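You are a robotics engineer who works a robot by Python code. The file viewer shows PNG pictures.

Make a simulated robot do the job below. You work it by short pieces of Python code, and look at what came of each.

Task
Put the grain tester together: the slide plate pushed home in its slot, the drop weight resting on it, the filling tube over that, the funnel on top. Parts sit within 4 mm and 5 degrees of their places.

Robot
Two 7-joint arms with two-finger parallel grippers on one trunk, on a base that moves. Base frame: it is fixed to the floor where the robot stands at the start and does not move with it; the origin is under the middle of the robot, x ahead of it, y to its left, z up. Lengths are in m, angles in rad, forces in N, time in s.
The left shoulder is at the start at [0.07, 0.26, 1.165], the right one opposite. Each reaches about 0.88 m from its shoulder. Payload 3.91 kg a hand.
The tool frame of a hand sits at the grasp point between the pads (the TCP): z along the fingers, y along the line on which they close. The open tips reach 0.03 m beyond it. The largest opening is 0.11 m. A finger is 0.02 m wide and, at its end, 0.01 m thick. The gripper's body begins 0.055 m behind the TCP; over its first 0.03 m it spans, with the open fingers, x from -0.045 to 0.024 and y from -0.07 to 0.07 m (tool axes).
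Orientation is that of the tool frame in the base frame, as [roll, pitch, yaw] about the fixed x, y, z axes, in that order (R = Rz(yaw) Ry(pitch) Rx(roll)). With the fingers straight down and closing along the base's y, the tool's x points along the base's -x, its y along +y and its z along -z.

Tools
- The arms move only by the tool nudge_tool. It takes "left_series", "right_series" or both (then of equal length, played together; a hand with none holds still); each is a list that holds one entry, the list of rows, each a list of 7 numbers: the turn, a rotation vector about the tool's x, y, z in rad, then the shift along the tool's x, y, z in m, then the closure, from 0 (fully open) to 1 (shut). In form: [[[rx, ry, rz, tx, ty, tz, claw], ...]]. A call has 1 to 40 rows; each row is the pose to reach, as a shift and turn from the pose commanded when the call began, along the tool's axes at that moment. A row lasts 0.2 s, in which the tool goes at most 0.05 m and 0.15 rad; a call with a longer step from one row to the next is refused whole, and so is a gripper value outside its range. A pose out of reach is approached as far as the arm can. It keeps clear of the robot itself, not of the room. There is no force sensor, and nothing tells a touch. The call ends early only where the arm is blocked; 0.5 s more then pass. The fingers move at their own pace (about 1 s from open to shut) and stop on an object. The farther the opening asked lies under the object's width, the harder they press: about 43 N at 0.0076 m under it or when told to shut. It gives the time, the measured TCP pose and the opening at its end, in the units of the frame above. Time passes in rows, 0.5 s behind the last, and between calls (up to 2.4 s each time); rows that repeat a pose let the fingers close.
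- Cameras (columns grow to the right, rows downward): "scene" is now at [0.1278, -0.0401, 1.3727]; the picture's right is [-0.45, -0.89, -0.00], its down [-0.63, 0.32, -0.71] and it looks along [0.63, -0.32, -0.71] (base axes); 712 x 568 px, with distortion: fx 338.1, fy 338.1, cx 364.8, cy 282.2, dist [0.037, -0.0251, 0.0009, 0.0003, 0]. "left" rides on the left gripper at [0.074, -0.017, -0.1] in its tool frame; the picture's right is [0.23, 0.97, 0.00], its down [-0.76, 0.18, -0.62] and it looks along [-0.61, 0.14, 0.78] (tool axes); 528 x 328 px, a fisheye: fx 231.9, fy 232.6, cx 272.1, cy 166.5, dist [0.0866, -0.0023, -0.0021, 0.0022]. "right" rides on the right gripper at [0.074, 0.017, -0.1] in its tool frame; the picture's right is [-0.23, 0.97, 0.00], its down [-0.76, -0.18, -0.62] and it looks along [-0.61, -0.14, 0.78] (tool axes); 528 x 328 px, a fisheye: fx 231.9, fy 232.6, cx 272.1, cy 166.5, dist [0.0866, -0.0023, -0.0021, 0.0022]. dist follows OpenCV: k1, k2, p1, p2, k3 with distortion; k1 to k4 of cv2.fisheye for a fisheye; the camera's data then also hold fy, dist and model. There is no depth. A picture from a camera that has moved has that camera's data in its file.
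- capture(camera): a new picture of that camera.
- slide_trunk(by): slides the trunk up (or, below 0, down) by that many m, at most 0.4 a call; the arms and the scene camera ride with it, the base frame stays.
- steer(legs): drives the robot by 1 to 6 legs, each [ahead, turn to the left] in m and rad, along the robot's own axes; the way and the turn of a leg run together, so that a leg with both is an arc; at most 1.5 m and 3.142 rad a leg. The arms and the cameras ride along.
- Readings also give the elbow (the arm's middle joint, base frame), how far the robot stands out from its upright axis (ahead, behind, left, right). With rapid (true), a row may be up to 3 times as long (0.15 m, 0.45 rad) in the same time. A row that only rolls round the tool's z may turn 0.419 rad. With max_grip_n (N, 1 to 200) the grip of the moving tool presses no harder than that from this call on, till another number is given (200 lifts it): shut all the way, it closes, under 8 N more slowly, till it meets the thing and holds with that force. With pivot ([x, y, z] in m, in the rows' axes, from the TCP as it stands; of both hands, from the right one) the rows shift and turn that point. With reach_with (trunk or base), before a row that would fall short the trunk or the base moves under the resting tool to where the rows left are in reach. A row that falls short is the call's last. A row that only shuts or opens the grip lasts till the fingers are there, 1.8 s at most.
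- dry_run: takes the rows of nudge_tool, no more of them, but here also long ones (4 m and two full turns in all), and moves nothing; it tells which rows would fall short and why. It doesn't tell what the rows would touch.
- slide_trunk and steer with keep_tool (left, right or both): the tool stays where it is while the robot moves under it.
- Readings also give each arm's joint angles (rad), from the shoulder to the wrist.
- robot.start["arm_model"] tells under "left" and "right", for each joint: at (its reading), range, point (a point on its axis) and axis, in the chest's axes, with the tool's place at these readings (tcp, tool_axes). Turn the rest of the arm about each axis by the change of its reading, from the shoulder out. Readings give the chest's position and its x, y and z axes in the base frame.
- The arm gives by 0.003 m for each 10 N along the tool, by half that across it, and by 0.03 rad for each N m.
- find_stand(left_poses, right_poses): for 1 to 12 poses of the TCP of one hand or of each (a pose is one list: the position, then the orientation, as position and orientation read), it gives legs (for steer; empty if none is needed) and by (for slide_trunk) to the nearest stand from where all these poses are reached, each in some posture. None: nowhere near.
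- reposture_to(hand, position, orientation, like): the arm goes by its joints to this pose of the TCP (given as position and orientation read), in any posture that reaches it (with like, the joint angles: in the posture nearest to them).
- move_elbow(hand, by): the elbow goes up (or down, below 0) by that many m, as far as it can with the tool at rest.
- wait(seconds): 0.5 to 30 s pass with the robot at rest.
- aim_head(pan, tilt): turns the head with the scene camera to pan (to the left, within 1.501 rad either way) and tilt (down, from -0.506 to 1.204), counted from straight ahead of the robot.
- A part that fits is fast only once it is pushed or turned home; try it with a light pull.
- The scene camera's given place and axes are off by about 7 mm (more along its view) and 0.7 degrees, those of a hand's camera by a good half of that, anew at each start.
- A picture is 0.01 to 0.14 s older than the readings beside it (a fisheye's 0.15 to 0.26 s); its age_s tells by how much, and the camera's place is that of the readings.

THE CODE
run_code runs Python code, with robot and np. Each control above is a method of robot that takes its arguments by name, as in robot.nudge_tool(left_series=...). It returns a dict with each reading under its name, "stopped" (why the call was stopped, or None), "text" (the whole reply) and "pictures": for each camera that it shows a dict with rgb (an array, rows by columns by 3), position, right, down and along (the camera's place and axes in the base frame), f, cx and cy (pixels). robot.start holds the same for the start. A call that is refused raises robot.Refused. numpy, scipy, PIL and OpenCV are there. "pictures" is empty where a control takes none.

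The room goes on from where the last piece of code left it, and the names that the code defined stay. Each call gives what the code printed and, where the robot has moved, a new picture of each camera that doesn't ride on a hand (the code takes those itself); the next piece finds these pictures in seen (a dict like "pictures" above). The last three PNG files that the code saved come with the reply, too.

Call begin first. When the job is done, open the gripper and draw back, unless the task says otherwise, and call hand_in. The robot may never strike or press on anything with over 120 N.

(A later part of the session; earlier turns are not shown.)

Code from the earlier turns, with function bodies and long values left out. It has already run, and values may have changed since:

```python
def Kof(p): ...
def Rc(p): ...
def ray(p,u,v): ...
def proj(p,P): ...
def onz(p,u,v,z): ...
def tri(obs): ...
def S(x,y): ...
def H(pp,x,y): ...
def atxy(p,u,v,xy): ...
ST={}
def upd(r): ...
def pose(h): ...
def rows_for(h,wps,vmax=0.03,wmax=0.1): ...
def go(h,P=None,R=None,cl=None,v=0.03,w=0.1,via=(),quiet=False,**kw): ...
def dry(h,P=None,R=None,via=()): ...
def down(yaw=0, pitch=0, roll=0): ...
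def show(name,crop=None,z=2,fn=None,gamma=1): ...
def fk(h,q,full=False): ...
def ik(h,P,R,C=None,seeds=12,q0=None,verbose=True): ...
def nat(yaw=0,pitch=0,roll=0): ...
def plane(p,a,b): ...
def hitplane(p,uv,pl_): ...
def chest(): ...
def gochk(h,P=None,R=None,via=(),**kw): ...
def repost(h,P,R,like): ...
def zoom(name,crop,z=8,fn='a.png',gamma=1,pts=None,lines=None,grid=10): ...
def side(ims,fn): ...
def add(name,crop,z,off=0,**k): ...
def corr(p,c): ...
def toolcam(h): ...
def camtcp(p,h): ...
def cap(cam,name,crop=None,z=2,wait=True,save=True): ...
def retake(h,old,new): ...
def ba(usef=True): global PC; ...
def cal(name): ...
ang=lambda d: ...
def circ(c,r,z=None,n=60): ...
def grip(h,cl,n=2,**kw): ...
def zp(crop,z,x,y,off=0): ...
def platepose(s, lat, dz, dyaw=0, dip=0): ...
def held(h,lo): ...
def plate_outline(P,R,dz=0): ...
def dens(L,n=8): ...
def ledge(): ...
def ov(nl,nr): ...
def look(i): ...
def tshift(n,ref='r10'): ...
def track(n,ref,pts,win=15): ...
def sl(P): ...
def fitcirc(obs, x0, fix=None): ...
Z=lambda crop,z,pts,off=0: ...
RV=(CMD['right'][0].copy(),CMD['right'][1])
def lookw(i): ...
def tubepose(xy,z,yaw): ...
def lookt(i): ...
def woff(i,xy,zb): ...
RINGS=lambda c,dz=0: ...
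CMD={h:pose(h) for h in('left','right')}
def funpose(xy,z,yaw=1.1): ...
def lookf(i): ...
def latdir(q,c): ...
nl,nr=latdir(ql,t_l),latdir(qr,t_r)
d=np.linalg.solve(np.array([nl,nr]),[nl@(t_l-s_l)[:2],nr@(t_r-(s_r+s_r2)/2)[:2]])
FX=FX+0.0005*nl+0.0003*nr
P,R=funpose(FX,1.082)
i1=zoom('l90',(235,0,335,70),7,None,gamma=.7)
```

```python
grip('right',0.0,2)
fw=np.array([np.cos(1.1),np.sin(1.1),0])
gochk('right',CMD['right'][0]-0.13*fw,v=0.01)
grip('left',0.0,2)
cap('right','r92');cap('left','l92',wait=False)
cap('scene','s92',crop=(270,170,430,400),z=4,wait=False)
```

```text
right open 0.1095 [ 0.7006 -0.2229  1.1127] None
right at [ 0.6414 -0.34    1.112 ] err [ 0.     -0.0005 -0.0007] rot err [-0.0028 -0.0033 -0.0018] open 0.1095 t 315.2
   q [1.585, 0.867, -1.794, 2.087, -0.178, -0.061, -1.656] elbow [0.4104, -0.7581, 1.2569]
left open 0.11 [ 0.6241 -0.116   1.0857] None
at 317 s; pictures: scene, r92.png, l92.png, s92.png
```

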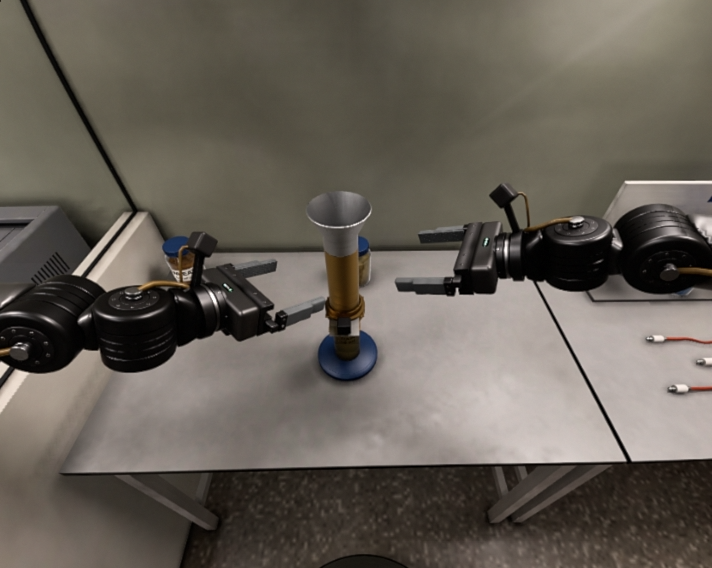

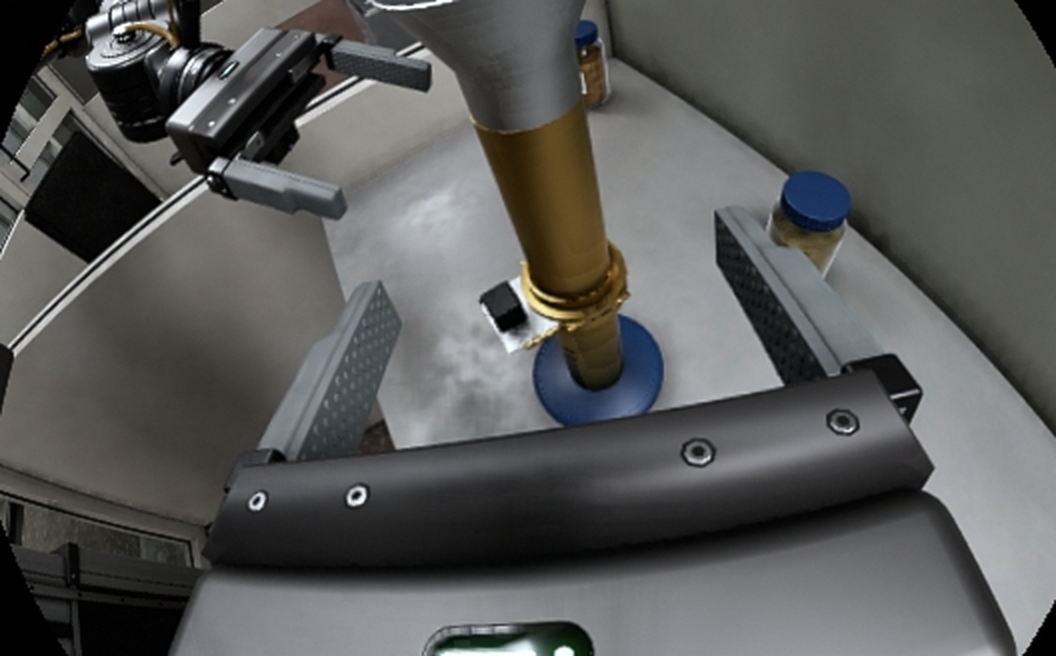

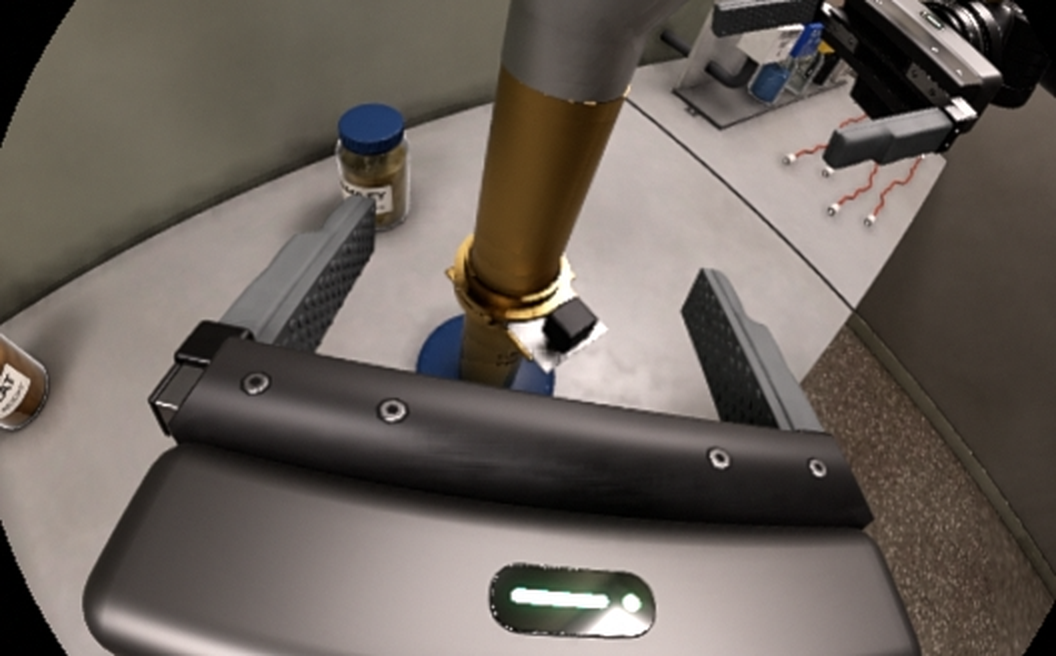

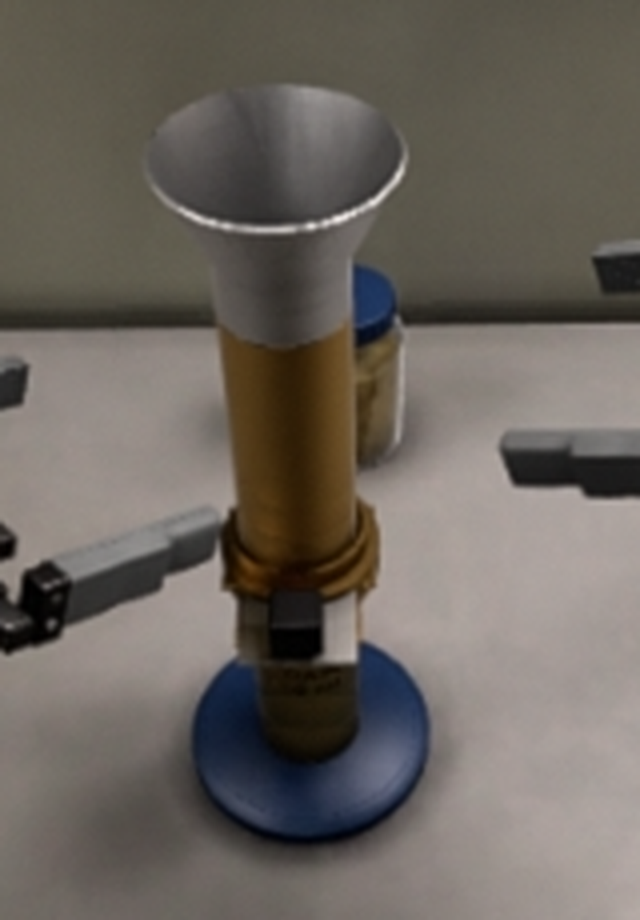

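```python
gochk('right',[0.66,-0.335,0.95],nat(1.4,1.4),v=0.015)
gochk('right',RV[0]+[0,0,0.005],RV[1],v=0.01)
cap('right','r93',save=False)
side([zoom('r52',(205,20,355,100),5,None,gamma=.8),zoom('r93',(205,20,355,100),5,None,gamma=.8)],'a.png')
gochk('right',[0.58,-0.50,1.04],nat(1.1,1.0),via=[([0.645,-0.40,0.95],nat(1.4,1.4))],v=0.02)
gochk('left',[0.59,-0.08,1.10],nat(-0.6,0.7),v=0.012,w=0.06)
gochk('left',[0.53,-0.03,1.10],nat(-0.15,0.3),v=0.015,w=0.08)
upd(robot.wait(seconds=2))
cap('scene','s94',crop=(270,170,430,400),z=4,wait=False)
```

```text
right at [ 0.6621 -0.3363  0.9504] err [ 0.0021 -0.0013  0.0004] rot err [-0.0024 -0.0025 -0.0003] open 0.1095 t 319.7
   q [1.19, 0.681, -1.85, 1.515, 0.131, 0.59, -2.026] elbow [0.4319, -0.7046, 1.1374]
right at [ 0.6614 -0.3092  0.9205] err [0.0014 0.0008 0.0005] rot err [-0.0005  0.0027  0.0014] open 0.1095 t 321.0
   q [1.094, 0.6, -1.824, 1.424, 0.192, 0.613, -2.047] elbow [0.4339, -0.6802, 1.1001]
right at [ 0.5822 -0.4992  1.0394] err [ 0.0022  0.0008 -0.0006] rot err [-0.0009 -0.0017 -0.002 ] open 0.1095 t 324.5
   q [1.635, 1.223, -1.96, 2.086, -0.328, 0.209, -1.885] elbow [0.292, -0.824, 1.2583]
left at [ 0.588  -0.0829  1.1012] err [-0.002  -0.0029  0.0012] rot err [ 0.0006 -0.004   0.0063] open 0.11 t 327.0
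   q [2.178, 0.56, -2.166, 2.512, -0.836, -0.564, -0.295] elbow [0.5064, 0.2046, 1.4415]
DRY: left hand would fall short: row 1, 2, 3, 4 (row 1: joint 3, 4 at its end (1 is at the shoulder); short by 0.006 m and 0.035 rad; the last pose is in reach with the trunk moved by -0.05 m; with reach_with the robot looks for a place from which the rows are in reach)
Traceback (most recent call last):
  File "code82", line 8, in <module>
    gochk('left',[0.53,-0.03,1.10],nat(-0.15,0.3),v=0.015,w=0.08)
    ~~~~~^^^^^^^^^^^^^^^^^^^^^^^^^^^^^^^^^^^^^^^^^^^^^^^^^^^^^^^^
  File "code12", line 6, in gochk
    print('DRY:',r['text']);raise RuntimeError('not in reach')
                            ^^^^^^^^^^^^^^^^^^^^^^^^^^^^^^^^^^
RuntimeError: not in reach
at 327 s; pictures: scene, a.png
```

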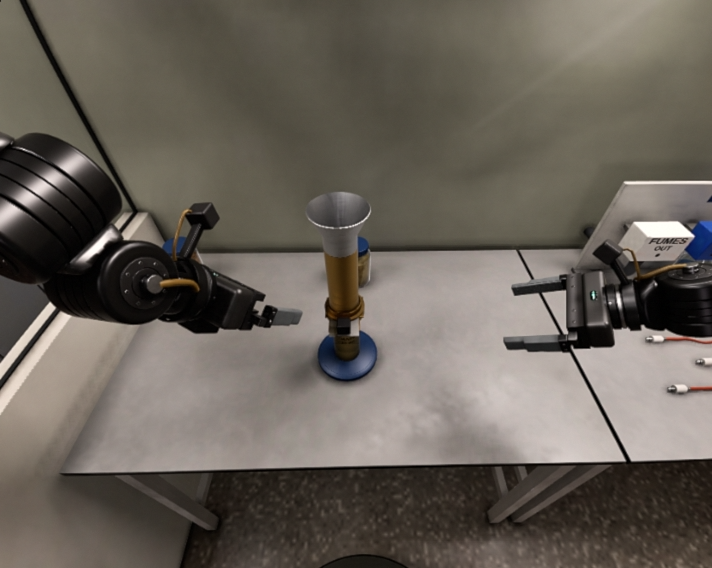

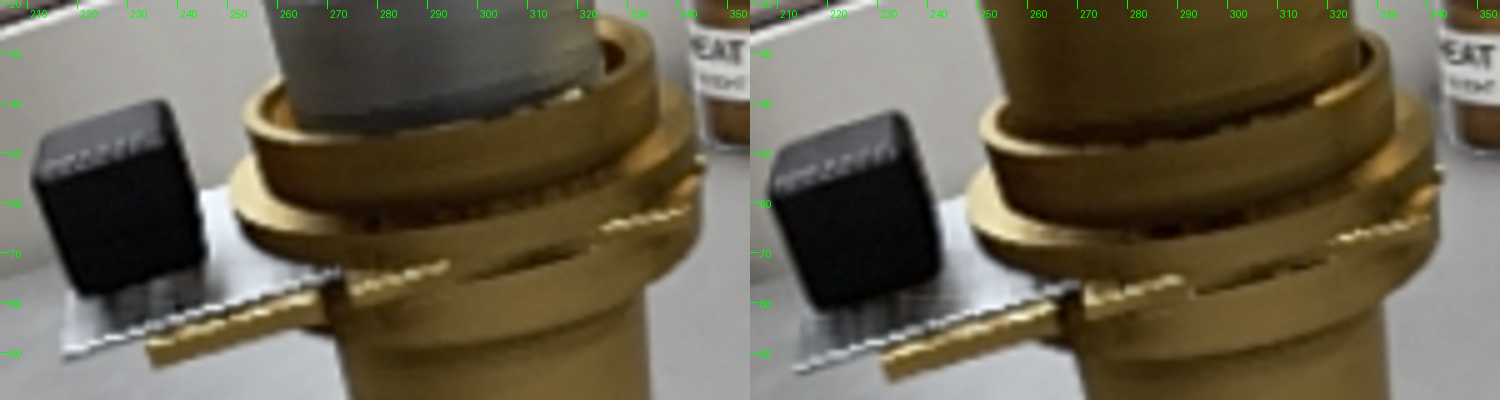

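```python
gochk('left',[0.585,-0.04,1.03],nat(-0.25,0.35),v=0.012,w=0.06)
gochk('left',[0.57,0.01,0.99],nat(-0.05,0.15),v=0.012,w=0.06)
upd(robot.wait(seconds=2))
cap('scene','s94',crop=(270,170,430,400),z=4,wait=False)
print(ST['left_opening'],ST['right_opening'])
```

```text
left at [ 0.5821 -0.0398  1.0326] err [-0.0029  0.0002  0.0026] rot err [-0.0021  0.0016  0.0031] open 0.11 t 329.3
   q [2.07, 0.471, -2.201, 2.374, -1.007, -0.298, 0.045] elbow [0.5372, 0.1733, 1.4108]
left at [0.5682 0.009  0.9893] err [-0.0018 -0.001  -0.0007] rot err [0.0007 0.003  0.0021] open 0.11 t 331.0
   q [1.962, 0.586, -2.208, 2.299, -1.063, -0.164, 0.072] elbow [0.5345, 0.2135, 1.3694]
0.11 0.1095
at 333 s; pictures: scene, s94.png
```

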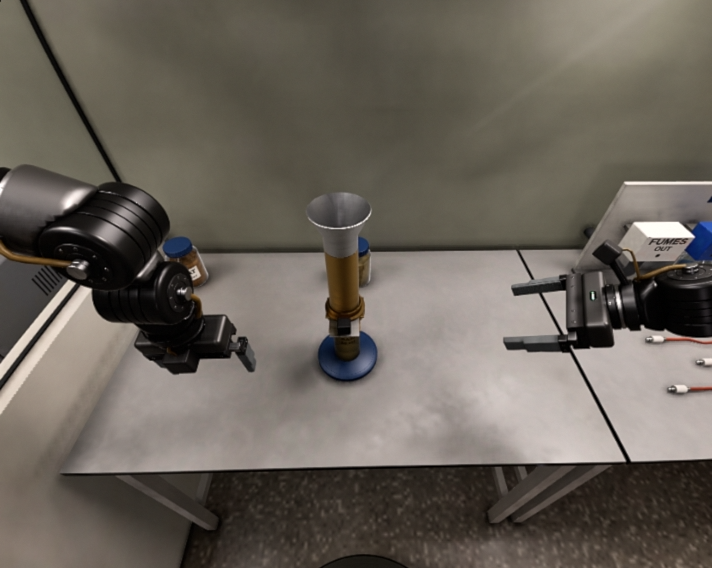

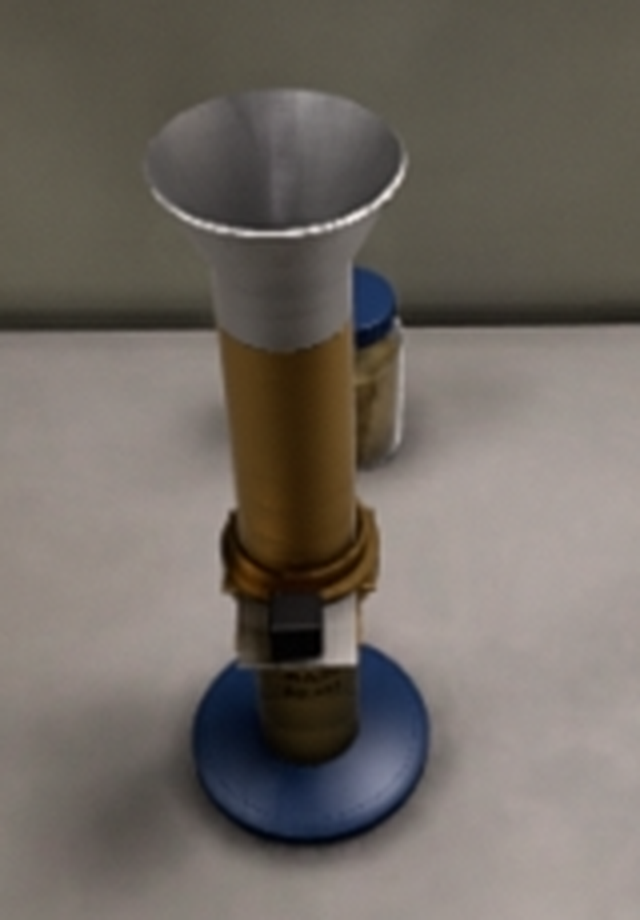

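Request:
hand_in()

```text
Handed in.
```

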